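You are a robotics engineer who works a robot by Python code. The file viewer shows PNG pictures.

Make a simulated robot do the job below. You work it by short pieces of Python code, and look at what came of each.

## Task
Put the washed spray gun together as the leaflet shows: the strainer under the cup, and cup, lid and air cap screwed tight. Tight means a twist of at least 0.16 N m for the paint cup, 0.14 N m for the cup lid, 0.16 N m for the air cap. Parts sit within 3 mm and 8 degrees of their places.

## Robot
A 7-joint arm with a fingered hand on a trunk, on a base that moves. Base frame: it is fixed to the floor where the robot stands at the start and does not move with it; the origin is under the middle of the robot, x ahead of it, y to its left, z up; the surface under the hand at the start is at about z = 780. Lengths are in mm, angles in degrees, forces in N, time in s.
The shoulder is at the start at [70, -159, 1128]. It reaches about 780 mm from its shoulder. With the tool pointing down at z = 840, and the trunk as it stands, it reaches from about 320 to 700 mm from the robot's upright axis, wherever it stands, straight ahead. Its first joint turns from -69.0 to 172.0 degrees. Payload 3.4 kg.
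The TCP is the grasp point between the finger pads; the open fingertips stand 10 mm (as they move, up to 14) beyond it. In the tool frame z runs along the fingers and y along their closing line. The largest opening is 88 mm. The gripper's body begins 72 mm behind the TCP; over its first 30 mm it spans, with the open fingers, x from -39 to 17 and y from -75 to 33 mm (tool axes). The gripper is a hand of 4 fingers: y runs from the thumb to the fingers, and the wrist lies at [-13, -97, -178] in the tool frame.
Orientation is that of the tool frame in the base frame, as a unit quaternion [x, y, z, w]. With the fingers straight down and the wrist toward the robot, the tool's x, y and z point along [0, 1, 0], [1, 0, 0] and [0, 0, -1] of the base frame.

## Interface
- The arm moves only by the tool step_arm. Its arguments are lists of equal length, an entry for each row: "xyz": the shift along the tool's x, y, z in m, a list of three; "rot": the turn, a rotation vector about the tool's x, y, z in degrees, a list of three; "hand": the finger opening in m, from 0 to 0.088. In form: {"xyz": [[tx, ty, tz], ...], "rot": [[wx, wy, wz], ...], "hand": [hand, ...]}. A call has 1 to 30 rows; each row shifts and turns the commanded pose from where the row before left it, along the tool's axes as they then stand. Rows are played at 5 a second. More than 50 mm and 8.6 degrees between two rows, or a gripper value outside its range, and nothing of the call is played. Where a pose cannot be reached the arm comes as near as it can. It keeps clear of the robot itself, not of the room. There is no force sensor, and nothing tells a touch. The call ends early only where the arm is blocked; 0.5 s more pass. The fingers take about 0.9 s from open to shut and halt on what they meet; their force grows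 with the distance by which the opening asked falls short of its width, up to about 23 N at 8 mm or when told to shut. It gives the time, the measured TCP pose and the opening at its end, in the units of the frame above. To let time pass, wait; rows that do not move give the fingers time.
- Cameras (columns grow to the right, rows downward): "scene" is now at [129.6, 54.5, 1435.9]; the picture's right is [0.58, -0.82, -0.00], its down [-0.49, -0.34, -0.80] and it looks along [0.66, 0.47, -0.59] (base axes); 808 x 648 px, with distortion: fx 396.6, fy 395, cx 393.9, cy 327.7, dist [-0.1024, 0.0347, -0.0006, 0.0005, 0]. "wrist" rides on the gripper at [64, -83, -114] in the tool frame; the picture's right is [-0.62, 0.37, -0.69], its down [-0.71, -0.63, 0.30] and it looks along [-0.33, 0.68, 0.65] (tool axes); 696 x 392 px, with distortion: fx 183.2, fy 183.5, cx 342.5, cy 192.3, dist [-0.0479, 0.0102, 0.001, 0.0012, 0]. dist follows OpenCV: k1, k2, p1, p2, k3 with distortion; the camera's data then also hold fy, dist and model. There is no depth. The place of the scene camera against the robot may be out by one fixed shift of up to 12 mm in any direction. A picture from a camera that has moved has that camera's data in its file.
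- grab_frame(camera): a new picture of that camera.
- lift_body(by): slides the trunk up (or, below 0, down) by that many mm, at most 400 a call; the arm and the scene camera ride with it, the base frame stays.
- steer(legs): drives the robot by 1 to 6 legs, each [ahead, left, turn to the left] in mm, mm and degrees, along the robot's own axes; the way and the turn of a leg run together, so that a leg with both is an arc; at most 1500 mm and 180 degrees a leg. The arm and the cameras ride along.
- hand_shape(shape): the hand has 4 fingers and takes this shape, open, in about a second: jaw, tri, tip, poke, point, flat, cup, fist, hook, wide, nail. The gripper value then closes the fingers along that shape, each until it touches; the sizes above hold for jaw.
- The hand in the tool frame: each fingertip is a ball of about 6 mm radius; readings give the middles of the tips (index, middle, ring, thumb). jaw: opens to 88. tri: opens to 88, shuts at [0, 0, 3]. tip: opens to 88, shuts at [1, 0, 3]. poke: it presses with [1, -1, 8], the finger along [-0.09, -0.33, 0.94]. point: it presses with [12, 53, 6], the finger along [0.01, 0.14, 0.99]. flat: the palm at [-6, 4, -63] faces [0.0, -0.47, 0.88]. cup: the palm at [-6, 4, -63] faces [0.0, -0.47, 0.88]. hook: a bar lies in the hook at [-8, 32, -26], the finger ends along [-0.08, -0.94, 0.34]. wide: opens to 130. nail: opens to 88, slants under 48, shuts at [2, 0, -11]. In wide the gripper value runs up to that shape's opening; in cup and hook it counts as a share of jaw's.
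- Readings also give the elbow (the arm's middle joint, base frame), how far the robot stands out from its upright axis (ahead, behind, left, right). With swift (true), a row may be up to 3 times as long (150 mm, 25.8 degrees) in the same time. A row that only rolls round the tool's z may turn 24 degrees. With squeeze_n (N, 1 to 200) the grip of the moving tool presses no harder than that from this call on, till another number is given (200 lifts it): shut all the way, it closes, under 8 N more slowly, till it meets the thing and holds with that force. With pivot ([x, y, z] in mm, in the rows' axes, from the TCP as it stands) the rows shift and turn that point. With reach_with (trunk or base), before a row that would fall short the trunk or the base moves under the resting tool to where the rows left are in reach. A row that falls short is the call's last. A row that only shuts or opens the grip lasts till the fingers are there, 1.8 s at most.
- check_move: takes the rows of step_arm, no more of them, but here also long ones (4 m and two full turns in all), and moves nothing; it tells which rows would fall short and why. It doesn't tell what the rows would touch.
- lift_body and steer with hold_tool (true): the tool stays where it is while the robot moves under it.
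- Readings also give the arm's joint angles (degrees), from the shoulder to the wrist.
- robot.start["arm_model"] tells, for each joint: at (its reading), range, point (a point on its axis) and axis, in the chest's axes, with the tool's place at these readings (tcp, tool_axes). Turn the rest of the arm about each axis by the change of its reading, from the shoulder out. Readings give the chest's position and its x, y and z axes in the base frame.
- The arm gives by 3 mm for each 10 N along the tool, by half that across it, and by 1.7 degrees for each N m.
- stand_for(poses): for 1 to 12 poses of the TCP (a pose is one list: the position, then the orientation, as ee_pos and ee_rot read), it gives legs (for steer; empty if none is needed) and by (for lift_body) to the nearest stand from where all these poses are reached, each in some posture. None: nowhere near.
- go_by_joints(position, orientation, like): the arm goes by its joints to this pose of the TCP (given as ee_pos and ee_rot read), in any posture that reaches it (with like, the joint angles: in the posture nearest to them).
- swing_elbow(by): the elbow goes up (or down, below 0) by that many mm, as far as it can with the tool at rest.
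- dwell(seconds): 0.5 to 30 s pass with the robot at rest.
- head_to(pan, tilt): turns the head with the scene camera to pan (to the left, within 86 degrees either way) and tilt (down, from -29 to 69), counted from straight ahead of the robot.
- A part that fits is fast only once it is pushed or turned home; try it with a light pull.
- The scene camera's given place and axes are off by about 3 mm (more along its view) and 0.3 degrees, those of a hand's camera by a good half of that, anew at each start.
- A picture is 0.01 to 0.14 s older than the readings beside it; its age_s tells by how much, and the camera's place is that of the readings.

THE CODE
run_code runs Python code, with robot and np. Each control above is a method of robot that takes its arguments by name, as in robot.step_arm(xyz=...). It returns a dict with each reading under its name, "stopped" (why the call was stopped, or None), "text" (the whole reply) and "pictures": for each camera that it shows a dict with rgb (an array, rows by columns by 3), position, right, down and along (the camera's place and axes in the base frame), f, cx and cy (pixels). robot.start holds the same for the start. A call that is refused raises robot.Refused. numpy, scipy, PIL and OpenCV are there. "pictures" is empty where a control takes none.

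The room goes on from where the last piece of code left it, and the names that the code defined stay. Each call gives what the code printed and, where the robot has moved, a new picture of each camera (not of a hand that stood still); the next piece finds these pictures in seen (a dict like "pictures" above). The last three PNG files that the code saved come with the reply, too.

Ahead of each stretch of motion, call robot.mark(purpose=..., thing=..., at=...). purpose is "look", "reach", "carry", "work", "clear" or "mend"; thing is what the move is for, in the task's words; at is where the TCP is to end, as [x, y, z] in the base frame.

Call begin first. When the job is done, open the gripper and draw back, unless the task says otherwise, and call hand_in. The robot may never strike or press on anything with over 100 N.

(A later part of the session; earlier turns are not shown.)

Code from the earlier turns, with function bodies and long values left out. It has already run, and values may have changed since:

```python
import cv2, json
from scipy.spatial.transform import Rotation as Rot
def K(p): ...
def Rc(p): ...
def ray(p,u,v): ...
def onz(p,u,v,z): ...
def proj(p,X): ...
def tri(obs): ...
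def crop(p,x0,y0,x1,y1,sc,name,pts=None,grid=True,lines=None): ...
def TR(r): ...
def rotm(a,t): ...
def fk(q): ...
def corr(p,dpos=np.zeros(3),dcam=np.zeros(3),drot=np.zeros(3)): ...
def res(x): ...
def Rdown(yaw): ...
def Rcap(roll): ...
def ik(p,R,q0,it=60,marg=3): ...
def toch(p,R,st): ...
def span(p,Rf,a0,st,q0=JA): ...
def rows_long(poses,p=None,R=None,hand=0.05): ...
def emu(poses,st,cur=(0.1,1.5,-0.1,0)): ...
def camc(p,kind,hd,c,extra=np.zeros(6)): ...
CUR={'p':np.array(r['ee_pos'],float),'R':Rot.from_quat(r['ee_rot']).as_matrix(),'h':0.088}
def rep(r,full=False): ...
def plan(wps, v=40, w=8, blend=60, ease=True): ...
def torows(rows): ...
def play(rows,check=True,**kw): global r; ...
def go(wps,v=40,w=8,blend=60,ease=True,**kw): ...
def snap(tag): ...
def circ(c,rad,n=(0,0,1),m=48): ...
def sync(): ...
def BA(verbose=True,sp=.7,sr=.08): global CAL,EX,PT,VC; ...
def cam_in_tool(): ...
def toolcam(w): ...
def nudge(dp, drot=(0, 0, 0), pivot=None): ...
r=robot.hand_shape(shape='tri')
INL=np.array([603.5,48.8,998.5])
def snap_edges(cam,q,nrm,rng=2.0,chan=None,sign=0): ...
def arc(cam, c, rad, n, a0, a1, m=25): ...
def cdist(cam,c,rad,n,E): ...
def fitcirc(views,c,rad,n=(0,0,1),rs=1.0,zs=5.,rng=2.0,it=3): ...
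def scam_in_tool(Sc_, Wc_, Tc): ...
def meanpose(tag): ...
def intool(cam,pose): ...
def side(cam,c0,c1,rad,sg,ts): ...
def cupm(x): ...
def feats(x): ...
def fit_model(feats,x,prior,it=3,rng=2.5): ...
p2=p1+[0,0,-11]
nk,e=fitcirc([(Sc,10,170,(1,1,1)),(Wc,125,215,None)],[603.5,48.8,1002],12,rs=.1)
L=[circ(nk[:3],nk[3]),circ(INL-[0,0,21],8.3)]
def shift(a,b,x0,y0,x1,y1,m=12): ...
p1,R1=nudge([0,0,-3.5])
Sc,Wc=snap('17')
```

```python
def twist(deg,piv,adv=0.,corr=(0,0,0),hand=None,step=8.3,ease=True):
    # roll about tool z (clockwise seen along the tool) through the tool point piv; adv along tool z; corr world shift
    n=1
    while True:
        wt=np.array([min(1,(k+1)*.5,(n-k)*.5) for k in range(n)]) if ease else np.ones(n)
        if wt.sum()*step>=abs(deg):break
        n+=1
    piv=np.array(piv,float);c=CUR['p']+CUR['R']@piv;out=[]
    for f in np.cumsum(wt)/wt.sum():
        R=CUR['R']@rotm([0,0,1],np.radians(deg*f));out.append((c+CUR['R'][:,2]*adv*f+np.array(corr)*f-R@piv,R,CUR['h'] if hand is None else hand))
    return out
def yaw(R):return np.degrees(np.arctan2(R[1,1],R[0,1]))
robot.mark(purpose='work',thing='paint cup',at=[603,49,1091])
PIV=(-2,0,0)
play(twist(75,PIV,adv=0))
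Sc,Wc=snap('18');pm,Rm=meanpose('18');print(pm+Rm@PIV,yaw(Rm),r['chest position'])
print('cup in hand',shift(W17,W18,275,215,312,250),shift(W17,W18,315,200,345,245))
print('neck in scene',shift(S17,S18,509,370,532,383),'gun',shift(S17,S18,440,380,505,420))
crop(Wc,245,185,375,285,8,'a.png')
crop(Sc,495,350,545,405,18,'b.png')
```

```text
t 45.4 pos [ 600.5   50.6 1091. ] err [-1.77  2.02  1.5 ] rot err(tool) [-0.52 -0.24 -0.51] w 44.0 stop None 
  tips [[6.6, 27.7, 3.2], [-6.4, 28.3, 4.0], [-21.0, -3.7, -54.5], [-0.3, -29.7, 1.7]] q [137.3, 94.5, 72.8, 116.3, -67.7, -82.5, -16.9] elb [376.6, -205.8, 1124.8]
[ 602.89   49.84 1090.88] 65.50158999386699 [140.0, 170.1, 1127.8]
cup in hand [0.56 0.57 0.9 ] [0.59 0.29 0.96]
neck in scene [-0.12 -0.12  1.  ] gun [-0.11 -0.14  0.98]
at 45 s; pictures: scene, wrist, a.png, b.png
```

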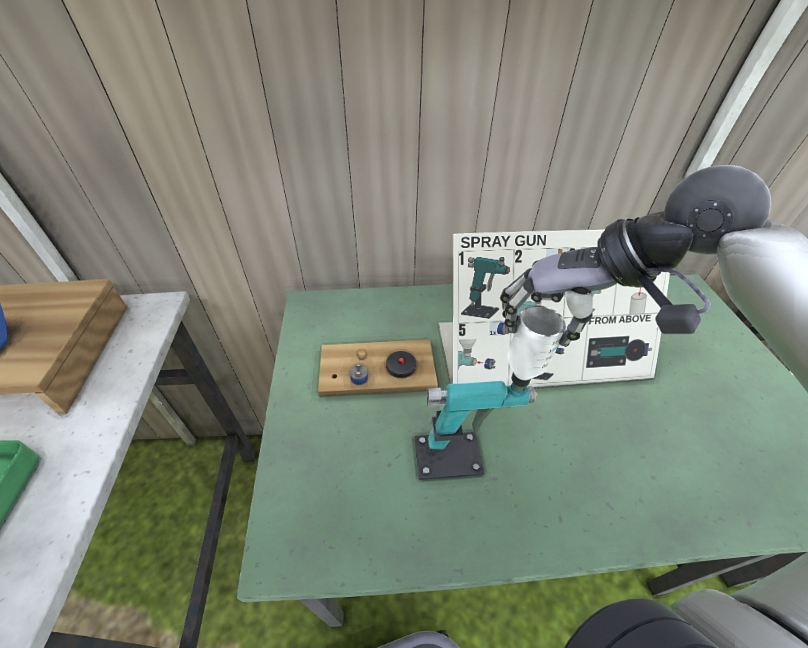

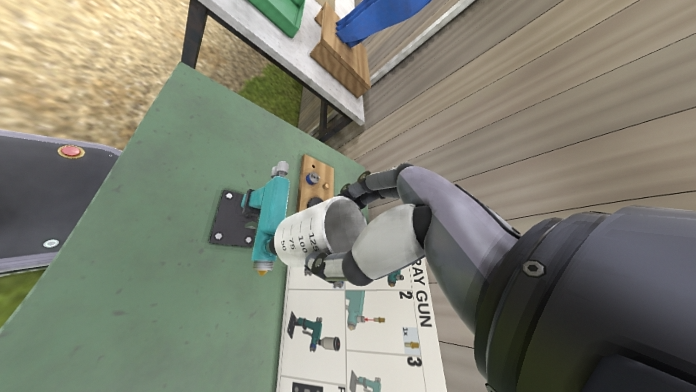

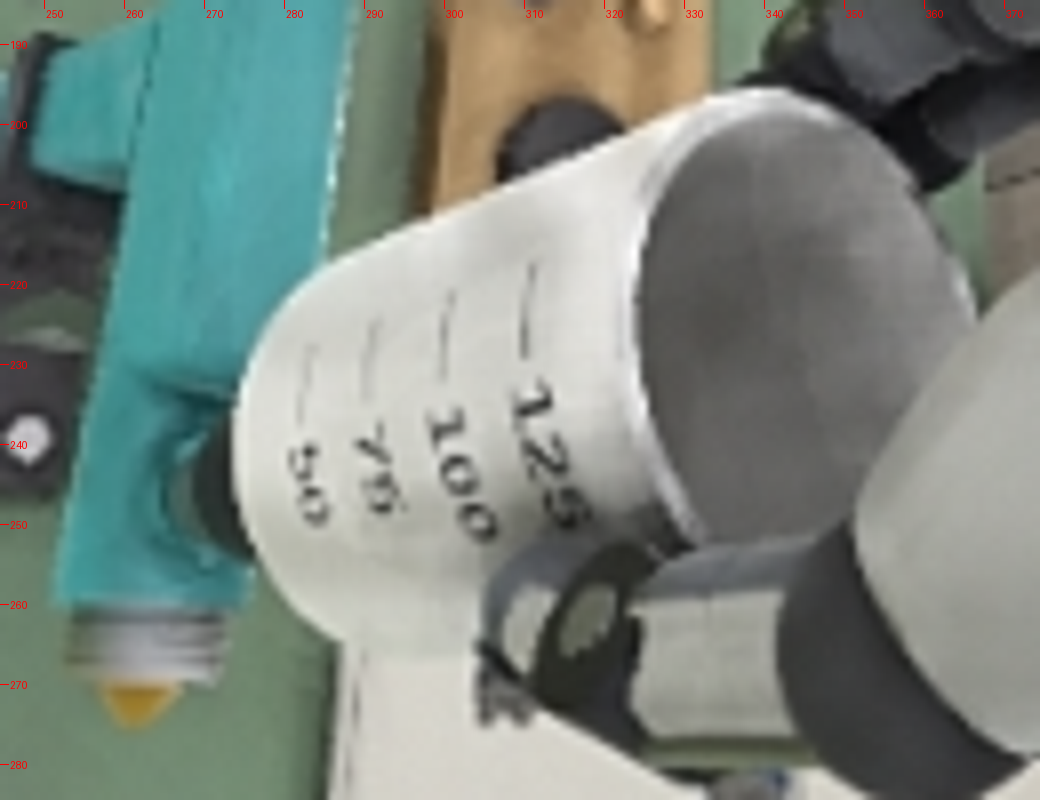

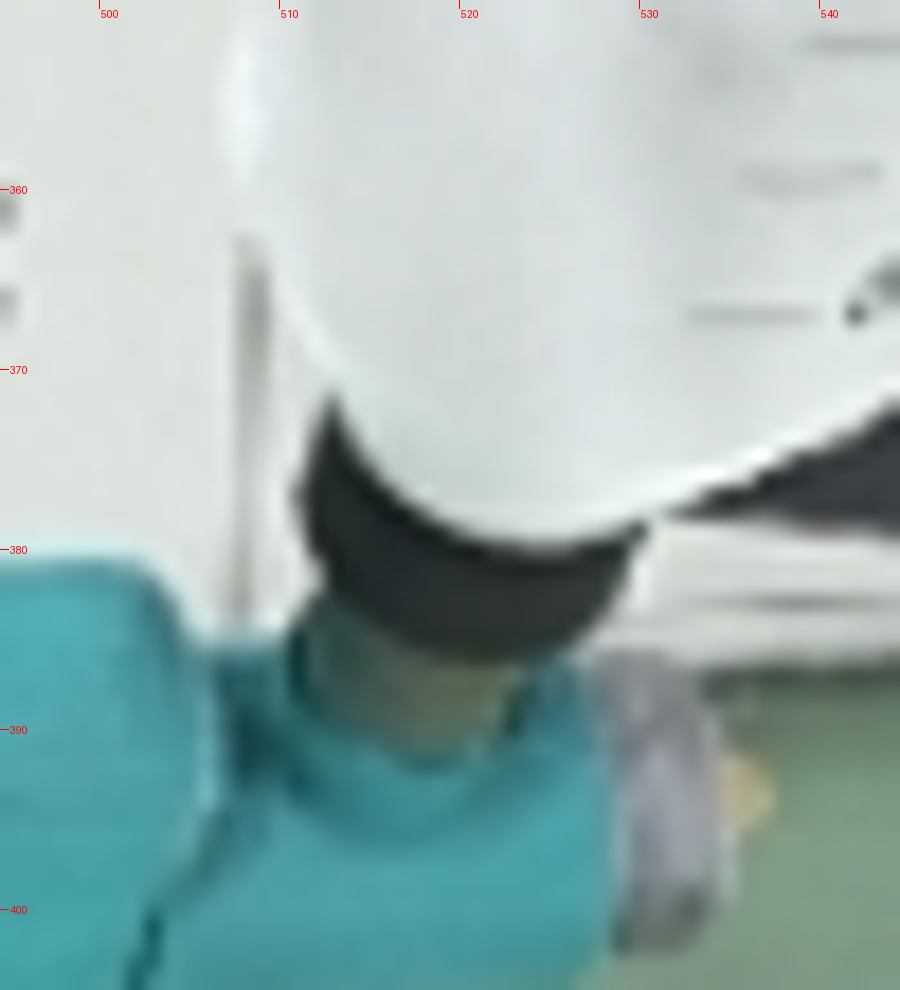

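```python
play(twist(85,PIV,adv=1.0,corr=(0.5,-0.7,0)))
Sc,Wc=snap('19');pm,Rm=meanpose('19');print(pm+Rm@PIV,yaw(Rm),r['chest position'])
print('cup in hand',shift(W18,W19,275,215,312,250),shift(W18,W19,315,200,345,245))
print('neck in scene',shift(S18,S19,509,370,532,383),'gun',shift(S18,S19,440,380,505,420))
crop(Wc,245,185,375,285,8,'a.png')
crop(Sc,495,350,545,405,18,'b.png')
```

```text
t 48.3 pos [ 604.9   51.1 1091.4] err [-0.37  2.19  2.9 ] rot err(tool) [-0.38  0.15 -0.21] w 44.0 stop None 
  tips [[6.6, 27.7, 3.2], [-6.7, 28.7, 2.9], [-21.0, -3.7, -54.5], [-0.3, -29.7, 1.7]] q [136.5, 82.1, 73.6, 132.5, -103.9, -106.4, 82.7] elb [410.5, -187.8, 1171.0]
[ 604.55   49.07 1091.1 ] -19.747146462884842 [140.0, 170.4, 1127.8]
cup in hand [ 0.18 -0.17  0.87] [-0.24 -1.51  0.95]
neck in scene [0.11 0.14 1.  ] gun [0.18 0.02 0.98]
at 48 s; pictures: scene, wrist, a.png, b.png
```

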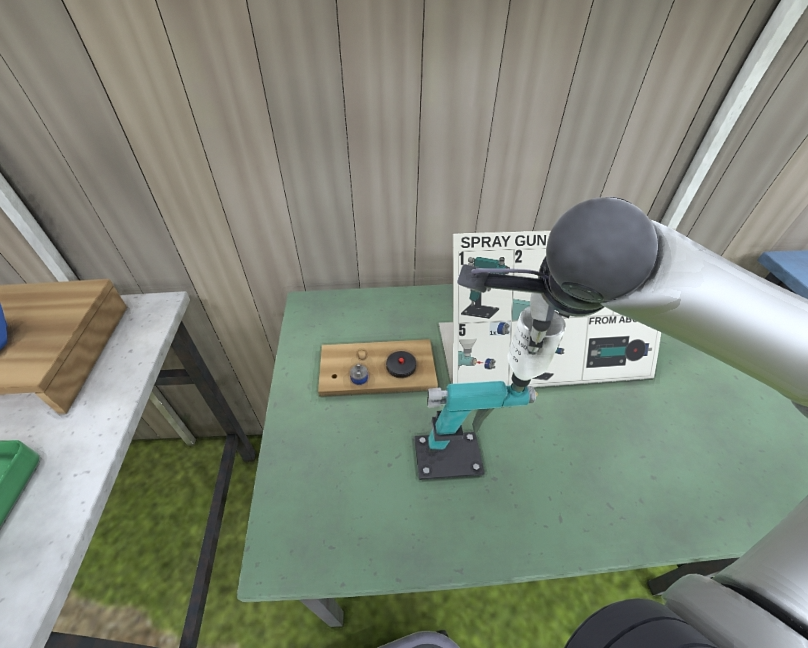

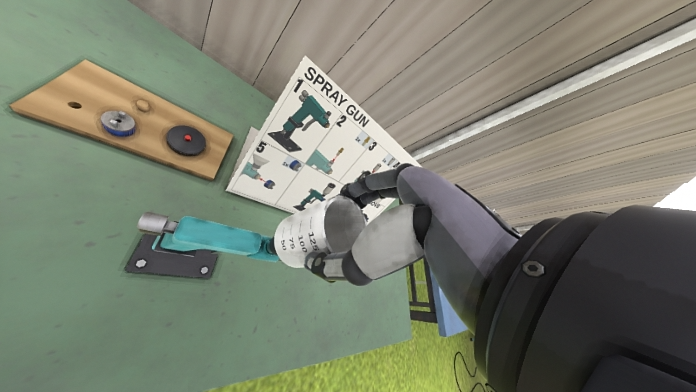

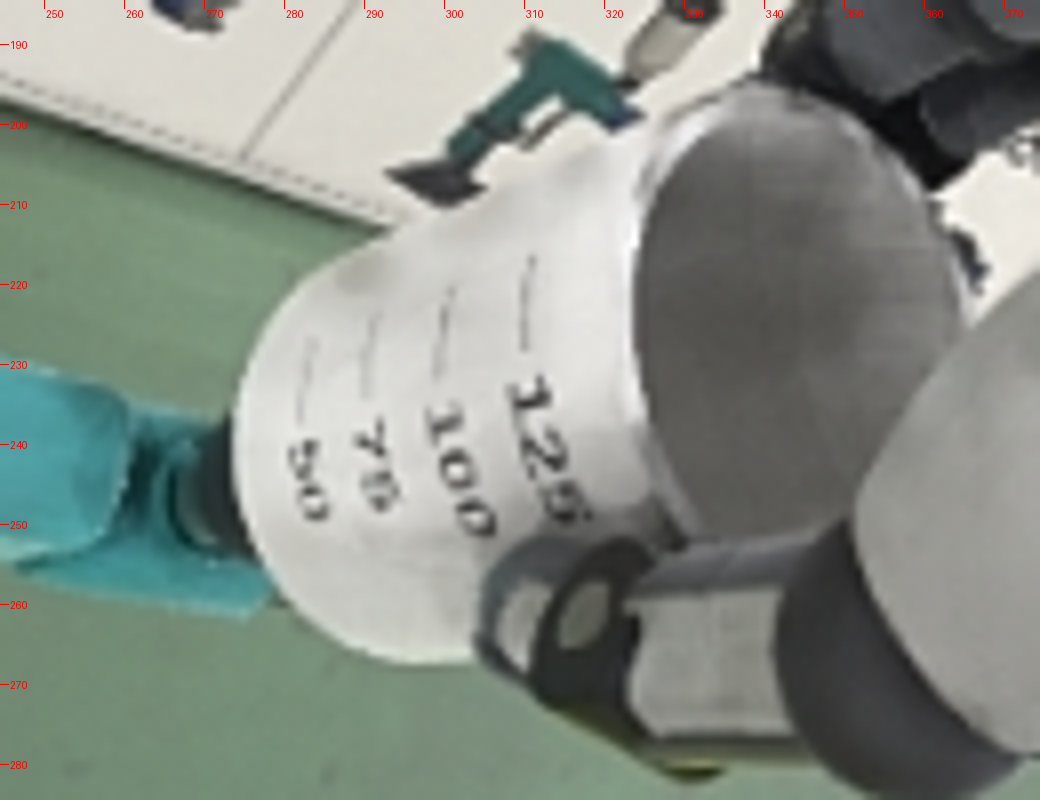

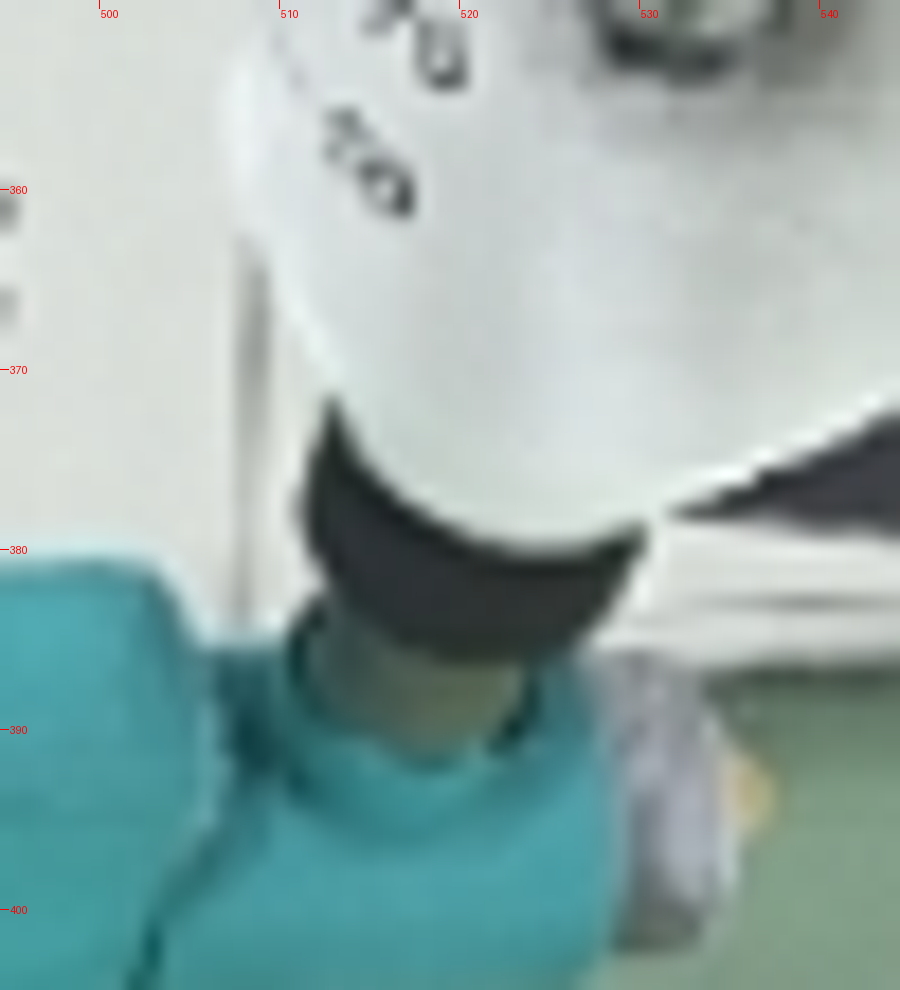

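```python
print(r['text'])
for d in (60,90,120,150):
    c=robot.check_move(**torows(twist(d,PIV)));print(d,c['text'][:200])
q=np.array(r['joint angles']);st=(138.5,170.4,21.3,0)
for y in range(-20,-171,-10):
    q,ok=ik(*toch(CUR['p'],Rdown(y),st),q);ps=fk(q)[2];Rb=rotm([0,0,1],np.radians(21.3));print(y,ok,q.round(),(ps[[3,5]]@Rb.T+[138.5,170.4,1127]).round().tolist())
```

```text
t: 48.3
ee_pos: [604.9, 51.1, 1091.4]
ee_rot: [0.818, 0.575, 0.003, 0.002]
gripper_width: 44.0
shape: tri
fingertips: [[6.6, 27.7, 3.2], [-6.7, 28.7, 2.9], [-21.0, -3.7, -54.5], [-0.3, -29.7, 1.7]]
joint angles: [136.5, 82.1, 73.6, 132.5, -103.9, -106.4, 82.7]
elbow: [410.5, -187.8, 1171.0]
joints allow a turn about the tool's z of: [180.0, -230.0]
trunk travel left (down, up): [-750.0, 90.0]
robot x, y, heading: [138.5, 170.4, 21.3]
stands out: [432.0, 258.0, 264.0, 499.0]
chest position: [140.0, 170.4, 1127.8]
chest axes: [[0.9308, 0.3654, 0.0005], [-0.3654, 0.9308, 0.001], [-0.0001, -0.0012, 1.0]]
head pan, tilt: [-18.9, 46.0]
60 every row is in reach
fingertips at the last pose, as now bent (base frame): [[618.0, 23.0, 1084.0], [604.0, 19.0, 1084.0], [585.0, 49.0, 1142.0], [601.0, 78.0, 1085.0]]
90 every row is in reach
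fingertips at the last pose, as now bent (base frame): [[603.0, 20.0, 1084.0], [590.0, 23.0, 1084.0], [588.0, 59.0, 1142.0], [616.0, 76.0, 1085.0]]
120 every row is in reach
fingertips at the last pose, as now bent (base frame): [[589.0, 24.0, 1084.0], [579.0, 33.0, 1084.0], [595.0, 65.0, 1142.0], [628.0, 66.0, 1085.0]]
150 every row is in reach
fingertips at the last pose, as now bent (base frame): [[579.0, 34.0, 1084.0], [575.0, 48.0, 1084.0], [605.0, 67.0, 1142.0], [634.0, 51.0, 1085.0]]
-20 True [ 136.   82.   73.  132. -104. -106.   82.] [[407.0, -187.0, 1169.0], [510.0, 70.0, 1266.0]]
-30 True [ 135.   78.   73.  130. -104. -111.   93.] [[418.0, -178.0, 1181.0], [515.0, 86.0, 1266.0]]
-40 True [ 146.   73.   59.  128. -100. -112.  104.] [[421.0, -168.0, 1208.0], [523.0, 101.0, 1266.0]]
-50 True [ 153.   67.   50.  125.  -95. -112.  115.] [[422.0, -155.0, 1235.0], [533.0, 115.0, 1266.0]]
-60 True [ 155.   61.   44.  122.  -89. -112.  125.] [[423.0, -140.0, 1257.0], [546.0, 127.0, 1266.0]]
-70 True [ 156.   56.   41.  119.  -84. -112.  133.] [[425.0, -125.0, 1275.0], [560.0, 136.0, 1266.0]]
-80 True [ 156.   52.   38.  115.  -78. -112.  141.] [[427.0, -110.0, 1290.0], [576.0, 142.0, 1266.0]]
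-90 True [ 156.   48.   35.  111.  -72. -112.  148.] [[429.0, -96.0, 1301.0], [593.0, 146.0, 1266.0]]
-100 True [ 155.   44.   32.  107.  -66. -112.  155.] [[431.0, -82.0, 1309.0], [610.0, 147.0, 1266.0]]
-110 True [ 155.   41.   29.  102.  -60. -112.  161.] [[433.0, -71.0, 1315.0], [626.0, 144.0, 1266.0]]
-120 True [ 154.   39.   26.   99.  -54. -112.  167.] [[435.0, -61.0, 1319.0], [643.0, 139.0, 1266.0]]
-130 True [ 156.   31.   16.   95.  -44. -107.  169.] [[426.0, -33.0, 1339.0], [658.0, 131.0, 1266.0]]
-140 True [ 156.   22.    6.   92.  -32. -104.  169.] [[419.0, -1.0, 1354.0], [671.0, 121.0, 1266.0]]
-150 True [ 155.   15.   -3.   89.  -21. -102.  169.] [[416.0, 29.0, 1361.0], [683.0, 108.0, 1266.0]]
-160 True [ 153.    9.  -12.   87.  -10. -102.  169.] [[417.0, 56.0, 1361.0], [692.0, 94.0, 1266.0]]
-170 True [ 151.    3.  -21.   85.    1. -103.  169.] [[419.0, 83.0, 1357.0], [698.0, 78.0, 1266.0]]
at 48 s; pictures: scene, wrist
```

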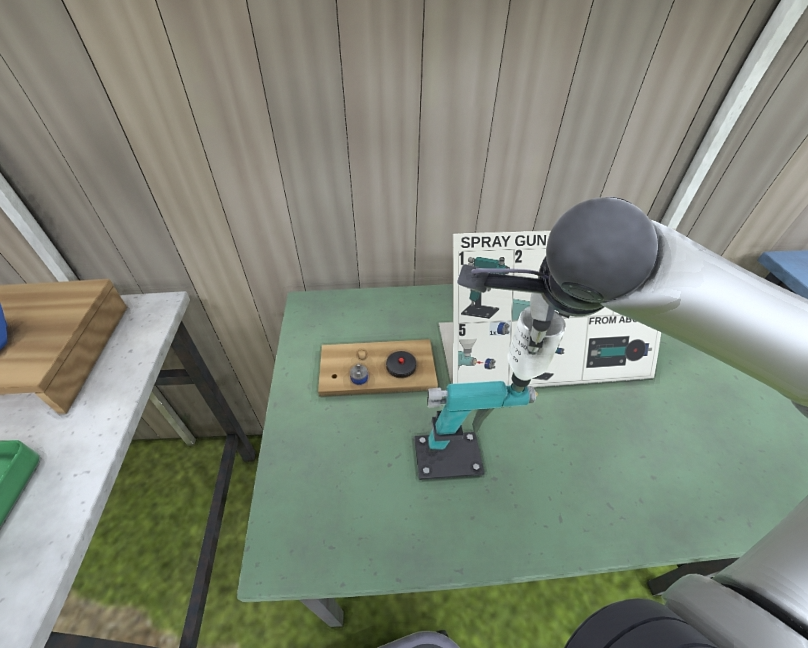

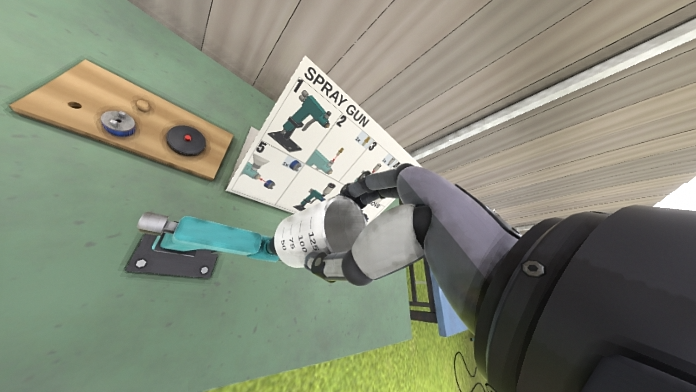

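```python
def cupstep(deg,tag,prev,adv=0.5,corr=(0,0,0)):
    play(twist(deg,PIV,adv=adv,corr=corr))
    global Sc,Wc
    Sc,Wc=snap(tag);pm,Rm=meanpose(tag);print(pm+Rm@PIV,yaw(Rm),r['chest position'])
    G=globals()
    print('marks in hand',shift(G['W'+prev],G['W'+tag],278,234,308,254),'rim',shift(G['W'+prev],G['W'+tag],320,210,335,245))
    print('neck in scene',shift(S17,G['S'+tag],509,370,532,383),'gun',shift(S17,G['S'+tag],440,380,505,420))
    crop(Wc,245,185,375,285,8,'a.png')
    crop(Sc,495,350,545,405,18,'b.png')
cupstep(90,'20','19',adv=0.5,corr=(0,-1.2,0))
```

```text
t 51.2 pos [ 604.5   47.  1089.6] err [-1.96  1.85  1.6 ] rot err(tool) [ 0.17  0.32 -0.19] w 44.0 stop None 
  tips [[6.6, 27.7, 3.2], [-7.0, 28.0, 2.7], [-21.0, -3.7, -54.5], [1.0, -29.9, 2.2]] q [158.8, 37.1, 22.9, 103.6, -56.9, -107.8, 158.8] elb [421.0, -60.2, 1333.7]
[ 603.78   48.3  1089.58] -109.80485045491073 [141.0, 172.5, 1126.2]
marks in hand [ 0.16 -0.23  0.85] rim [ 0.18 -1.2   0.97]
neck in scene [0.67 0.18 1.  ] gun [ 0.62 -0.33  0.95]
at 51 s; pictures: scene, wrist, a.png, b.png
```

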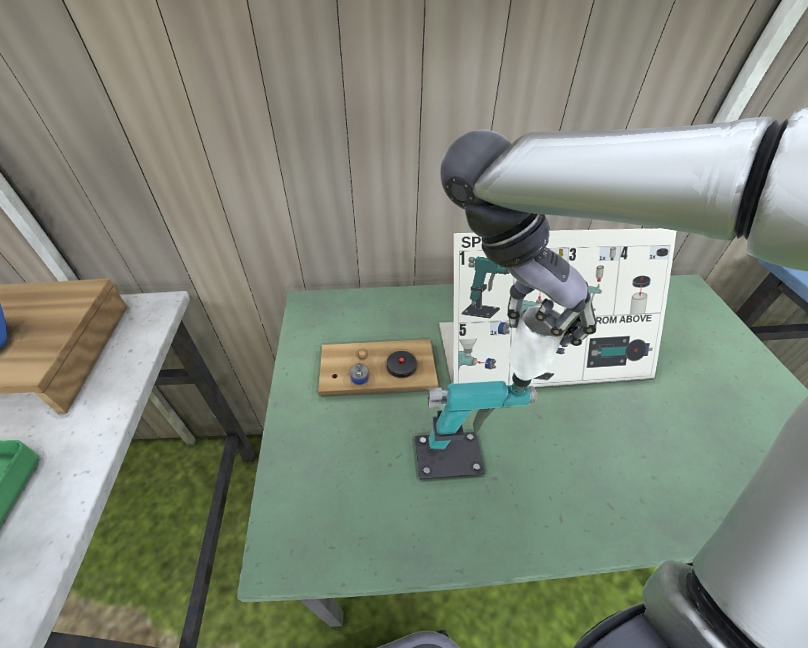

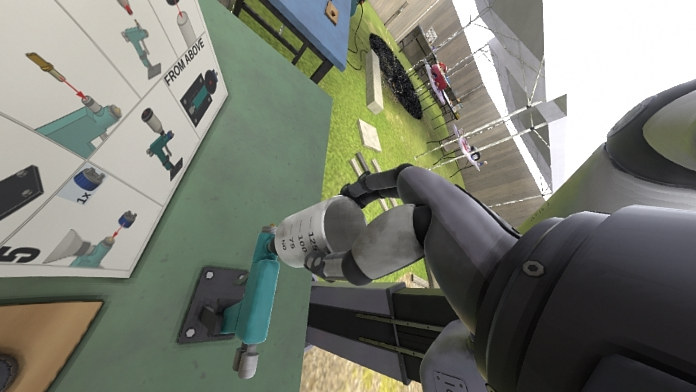

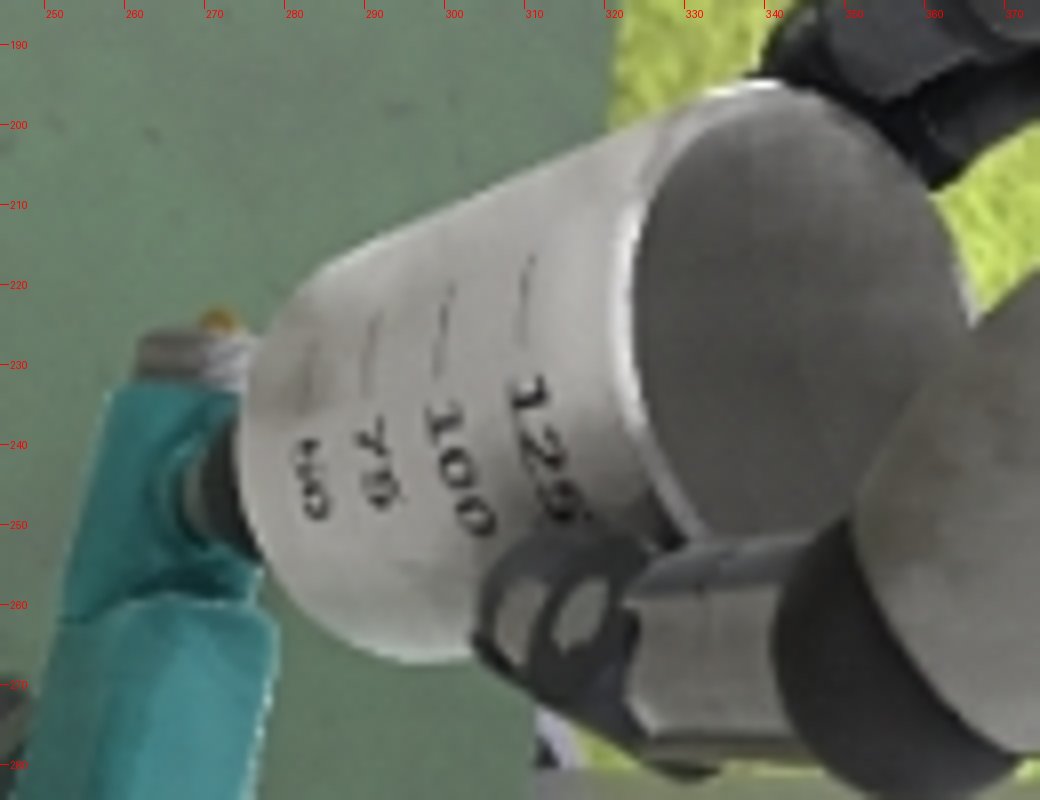

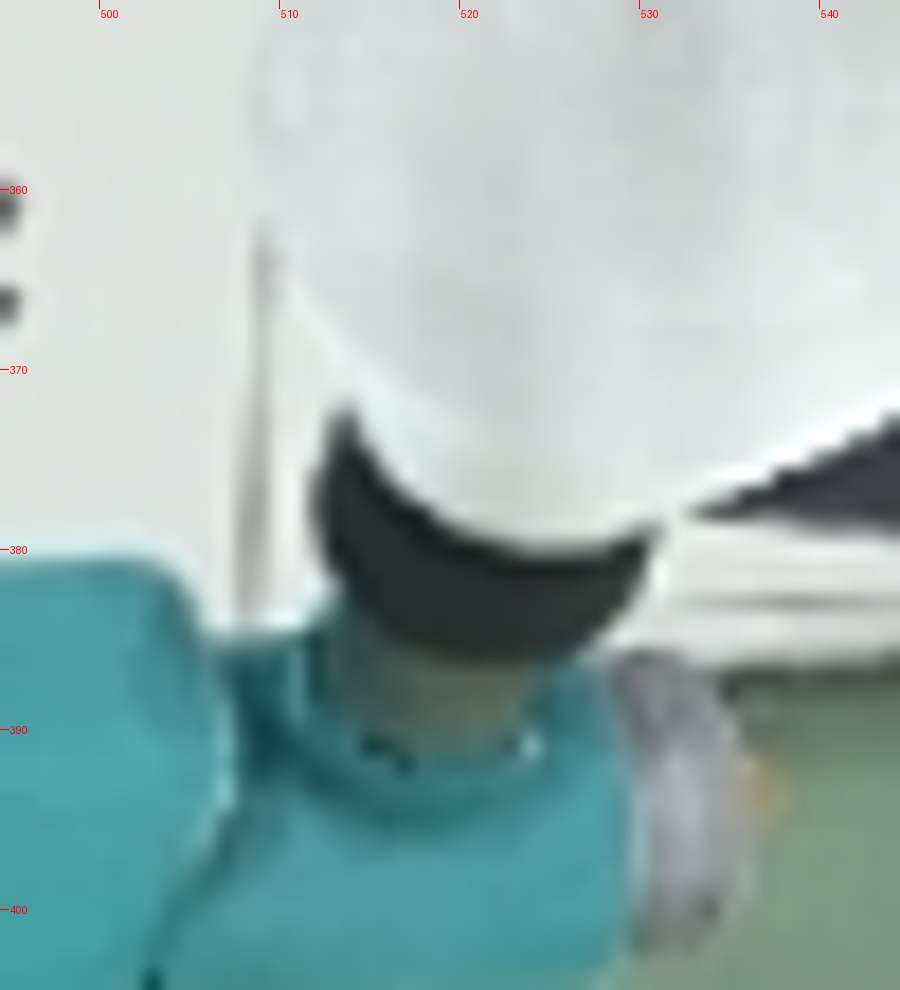

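```python
cupstep(66,'21','20',adv=0.0,corr=(-0.5,0.5,0))
print(r['text'])
```

```text
t 53.5 pos [ 603.7   46.1 1090.3] err [-0.53  1.76  2.3 ] rot err(tool) [ 0.09 -0.24 -0.3 ] w 44.0 stop None 
  tips [[6.6, 27.7, 3.2], [-7.0, 28.0, 2.7], [-21.0, -3.7, -54.5], [-0.2, -30.0, 2.1]] q [149.6, -0.3, -27.2, 86.0, 7.1, -103.5, 168.1] elb [418.6, 98.4, 1354.8]
[ 604.1    48.44 1090.12] -175.67897795058377 [141.1, 172.3, 1126.3]
marks in hand [0.41 0.62 0.9 ] rim [ 0.66 -0.    0.99]
neck in scene [0.44 0.28 0.99] gun [ 0.5  -0.21  0.97]
t: 53.5
ee_pos: [603.7, 46.1, 1090.3]
ee_rot: [0.733, -0.68, -0.001, -0.002]
gripper_width: 44.0
shape: tri
fingertips: [[6.6, 27.7, 3.2], [-7.0, 28.0, 2.7], [-21.0, -3.7, -54.5], [-0.2, -30.0, 2.1]]
joint angles: [149.6, -0.3, -27.2, 86.0, 7.1, -103.5, 168.1]
elbow: [418.6, 98.4, 1354.8]
joints allow a turn about the tool's z of: [30.0, -90.0]
trunk travel left (down, up): [-750.0, 90.0]
robot x, y, heading: [138.5, 170.4, 21.3]
stands out: [541.0, 258.0, 264.0, 400.0]
chest position: [141.1, 172.3, 1126.3]
chest axes: [[0.9308, 0.3654, -0.0001], [-0.3654, 0.9308, 0.0007], [0.0003, -0.0006, 1.0]]
head pan, tilt: [-18.9, 46.0]
at 54 s; pictures: scene, wrist, a.png, b.png
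```

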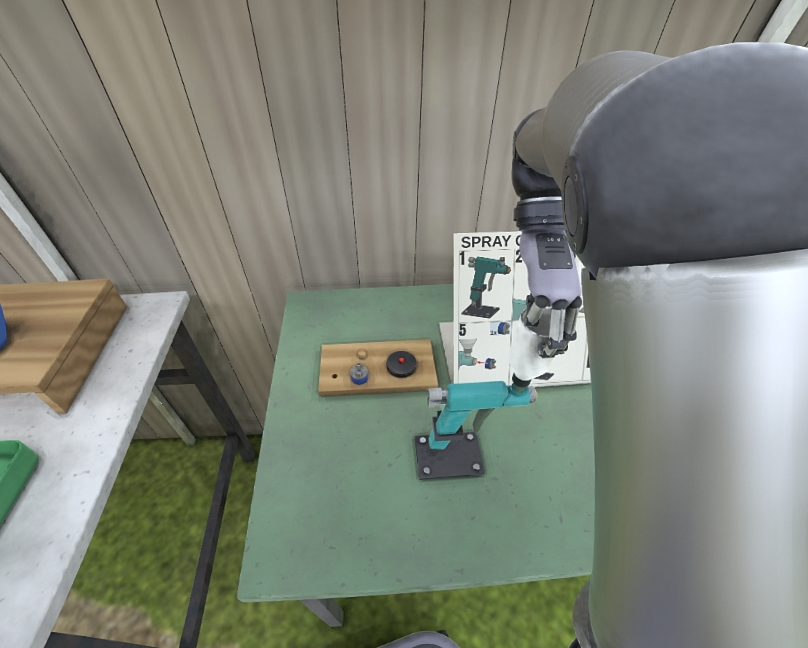

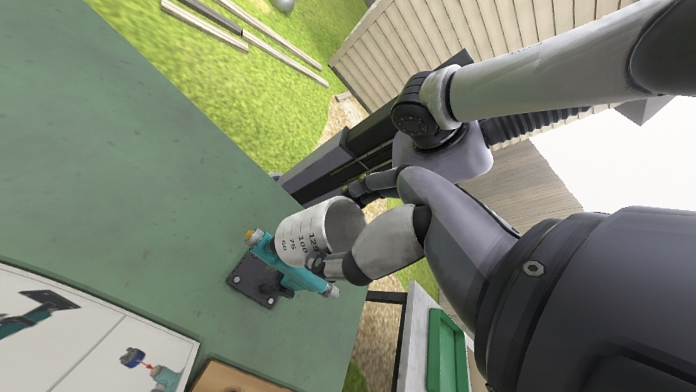

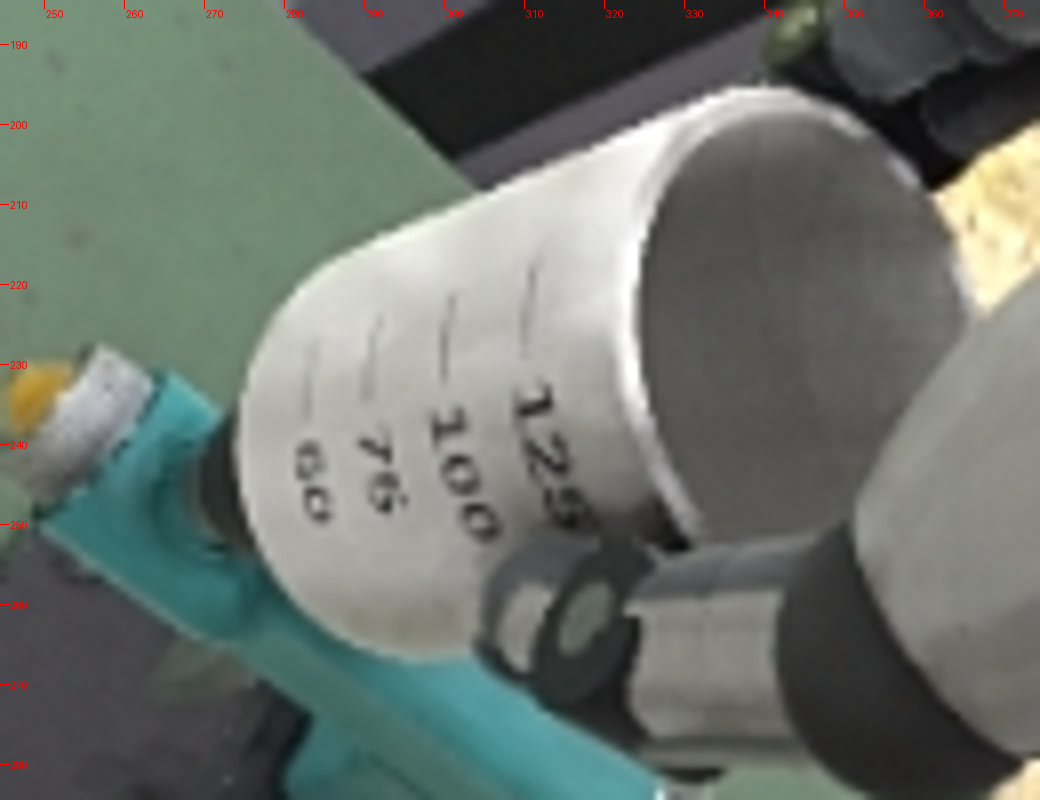

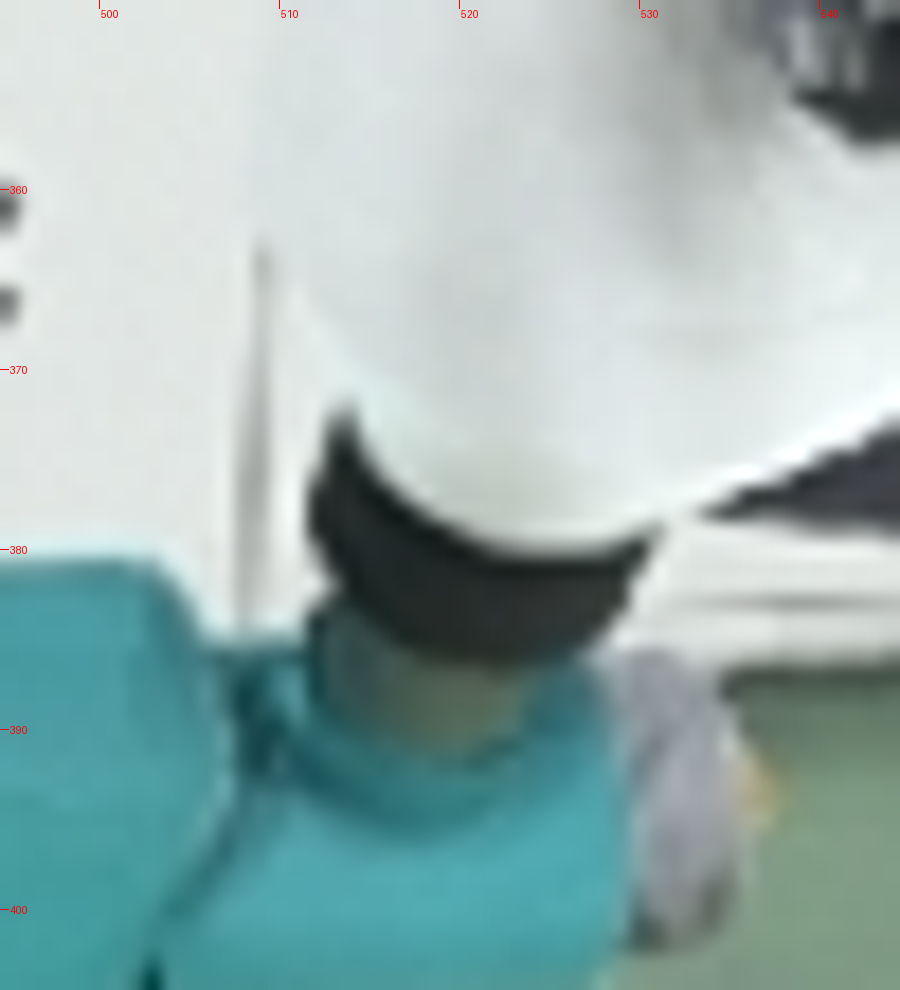

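```python
p1,R1=nudge([0,0,5.0])
go([(p1,R1,0.)],v=4)
Sc,Wc=snap('22');pm,Rm=meanpose('22');print(pm+Rm@PIV,yaw(Rm))
print('marks in hand',shift(W21,W22,278,234,308,254),'rim',shift(W21,W22,320,210,335,245))
print('neck in scene',shift(S21,S22,509,370,532,383),'gun',shift(S21,S22,440,380,505,420))
crop(Sc,495,350,545,405,18,'b.png')
```

```text
t 54.4 pos [ 603.2   45.7 1091.9] err [-1.03  1.36 -1.1 ] rot err(tool) [-0.16 -0.17 -0.13] w 43.6 stop None 
  tips [[6.8, 26.5, 4.8], [-7.1, 29.4, 2.7], [-21.0, -3.7, -54.5], [-0.2, -30.0, 2.1]] q [147.9, -3.6, -31.5, 86.0, 10.5, -104.3, 164.3] elb [420.3, 116.3, 1351.0]
[ 603.36   47.58 1091.44] -175.93044893500993
marks in hand [-0.33  0.16  0.98] rim [-0.55  0.81  0.99]
neck in scene [0.35 0.17 1.  ] gun [0.16 0.24 0.99]
at 54 s; pictures: scene, wrist, b.png
```

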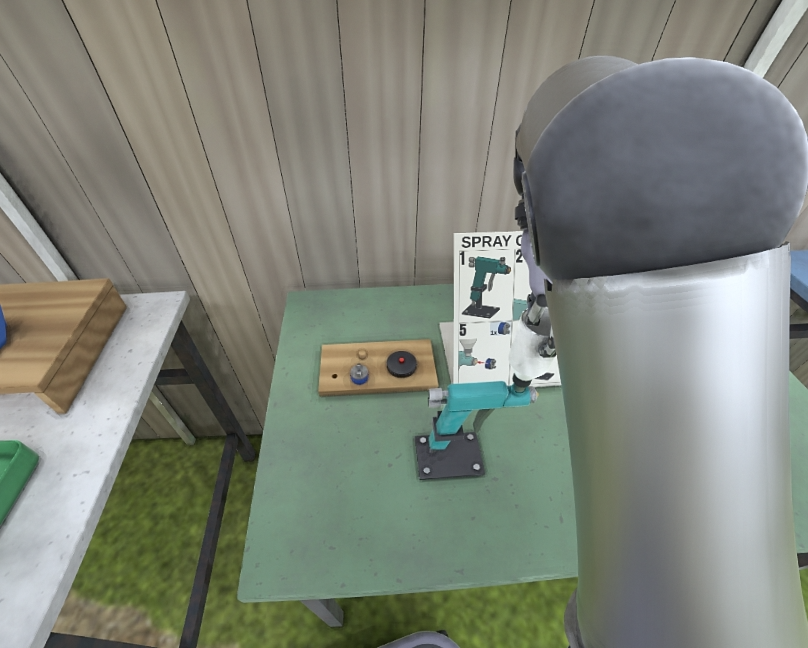

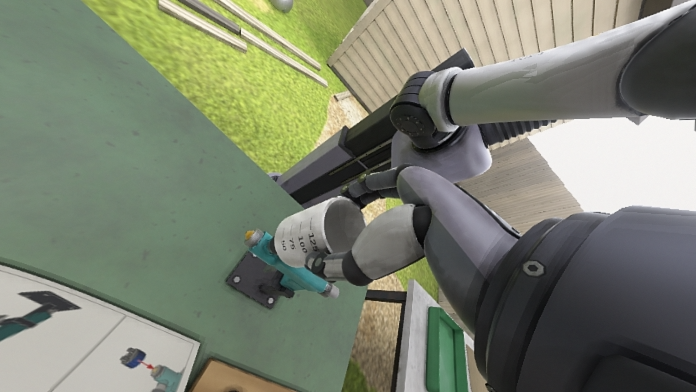

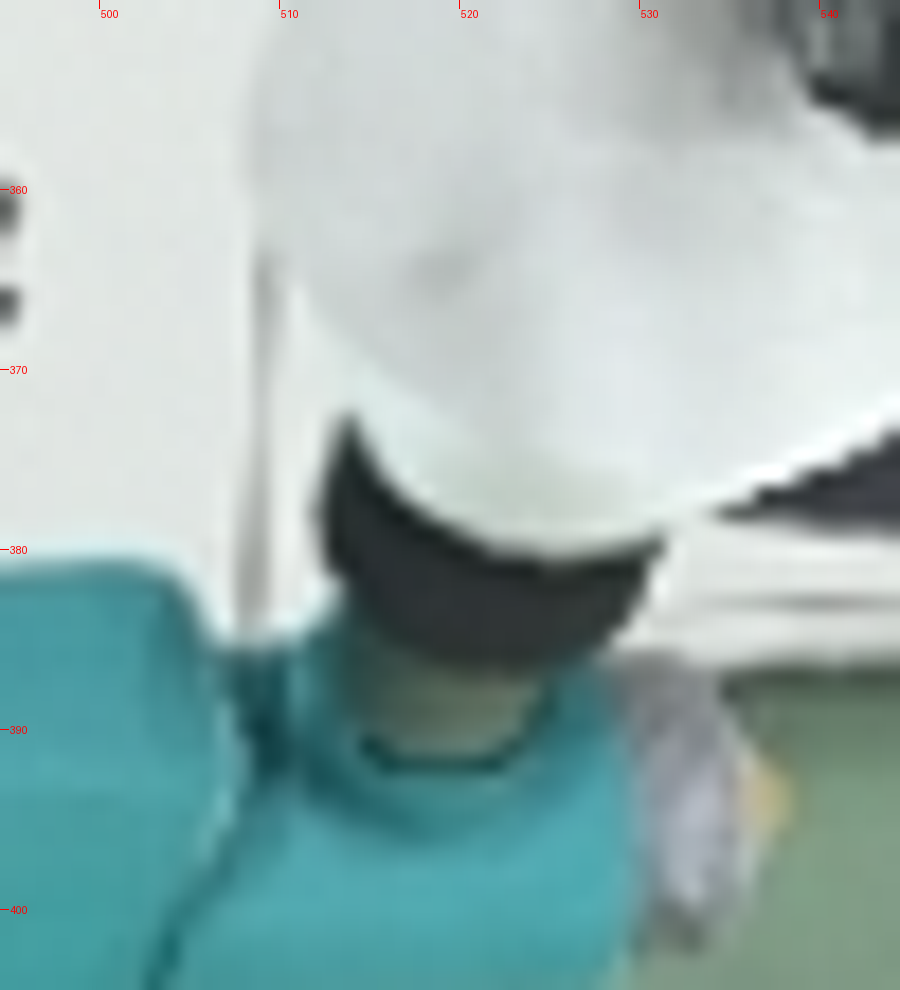

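```python
p1,R1=nudge([0,0,2.5])
go([(p1,R1,0.)],v=4,ease=False)
Sc,Wc=snap('23');pm,Rm=meanpose('23');print(pm+Rm@PIV,yaw(Rm))
print('marks in hand',shift(W22,W23,278,234,308,254),'rim',shift(W22,W23,320,210,335,245))
print('neck in scene',shift(S21,S23,509,370,532,383),'gun',shift(S21,S23,440,380,505,420))
```

```text
t 54.9 pos [ 604.    46.  1092.7] err [-0.23  1.66 -2.8 ] rot err(tool) [-0.07 -0.25  0.03] w 43.5 stop None 
  tips [[7.4, 27.8, 3.9], [-7.1, 29.4, 2.7], [-21.0, -3.7, -54.5], [-0.2, -30.0, 2.1]] q [147.1, -5.0, -33.2, 85.8, 11.8, -104.9, 162.8] elb [420.7, 117.7, 1349.7]
[ 604.04   47.23 1091.89] -176.00753011730262
marks in hand [-0.33 -0.24  0.97] rim [-0.47 -0.38  0.99]
neck in scene [0.4  0.17 1.  ] gun [0.14 0.25 0.99]
at 55 s; pictures: scene, wrist
```

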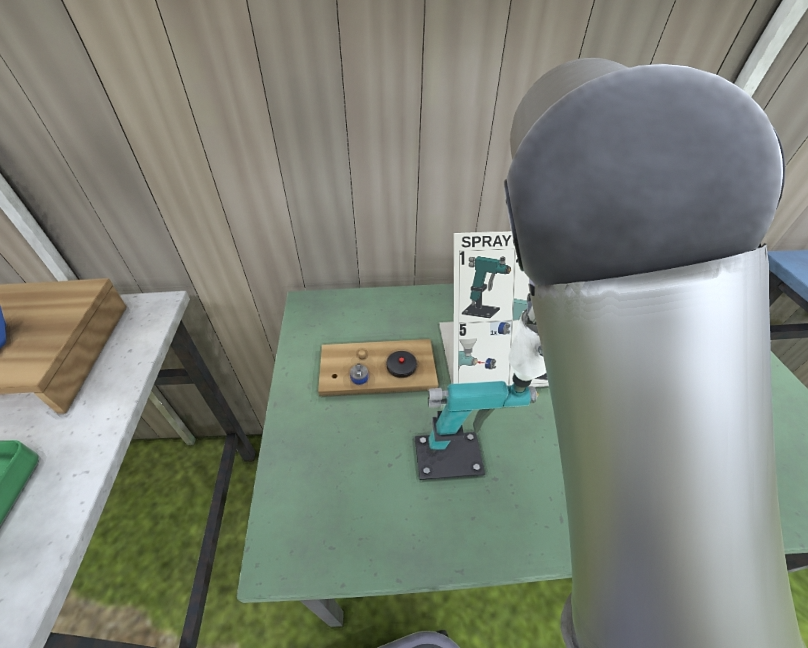

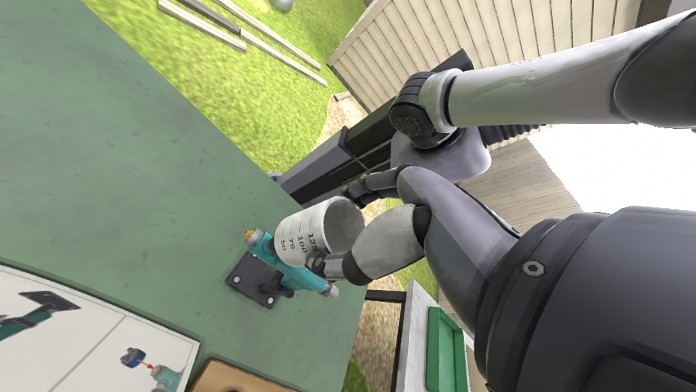

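```python
robot.mark(purpose='reach',thing='paint cup',at=[603.7,48.8,1090.5])
pc=np.array([604.3,47.4,1091.5])
rows=[(CUR['p']+[0,0,-3],CUR['R'],.05),(pc,CUR['R'],.08)]
ys=np.r_[-176+np.cumsum([6,11]+[15]*15+[11,8,5])];print(ys[-1])
rows+=[(pc,Rdown(y),.08) for y in ys[:-3]]+[(pc,Rdown(y),h) for y,h in zip(ys[-3:],(.076,.072,.068))]
print(np.degrees(Rot.from_matrix(CUR['R'].T@Rdown(-176)).magnitude()))
play(rows)
Sc,Wc=snap('24');pm,Rm=meanpose('24');print(pm,yaw(Rm))
cr=np.array([603.7,48.8,1105.])
crop(Wc,245,175,385,295,7.5,'a.png',lines=[circ(cr,26),circ(cr-[0,0,69],26)])
crop(Sc,495,290,595,405,8,'b.png',lines=[circ(cr,26),circ(cr-[0,0,114],12)])
```

```text
90
2.2063966241222424e-14
NOT PLAYED would fall short: row 10, 11, 12, 13, 14, 15, 16, 17, 18, 19, 20, 21, 22 (row 10: the arm would meet the robot's body; short by 0.0 mm and 10.0 degrees; another posture of the arm reaches the last pose; with reach_with the robot looks for a place from which the rows are in reach)
fingertips at the last pose, as now bent (base frame): [[597.0, 76.0, 1087.0], [611.0, 77.0, 1088.0], [625.0, 45.0, 1146.0], [604.0, 18.0, 1089.0]]
[ 604.17   45.27 1091.92] -176.0084435407964
at 55 s; pictures: scene, wrist, a.png, b.png
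```

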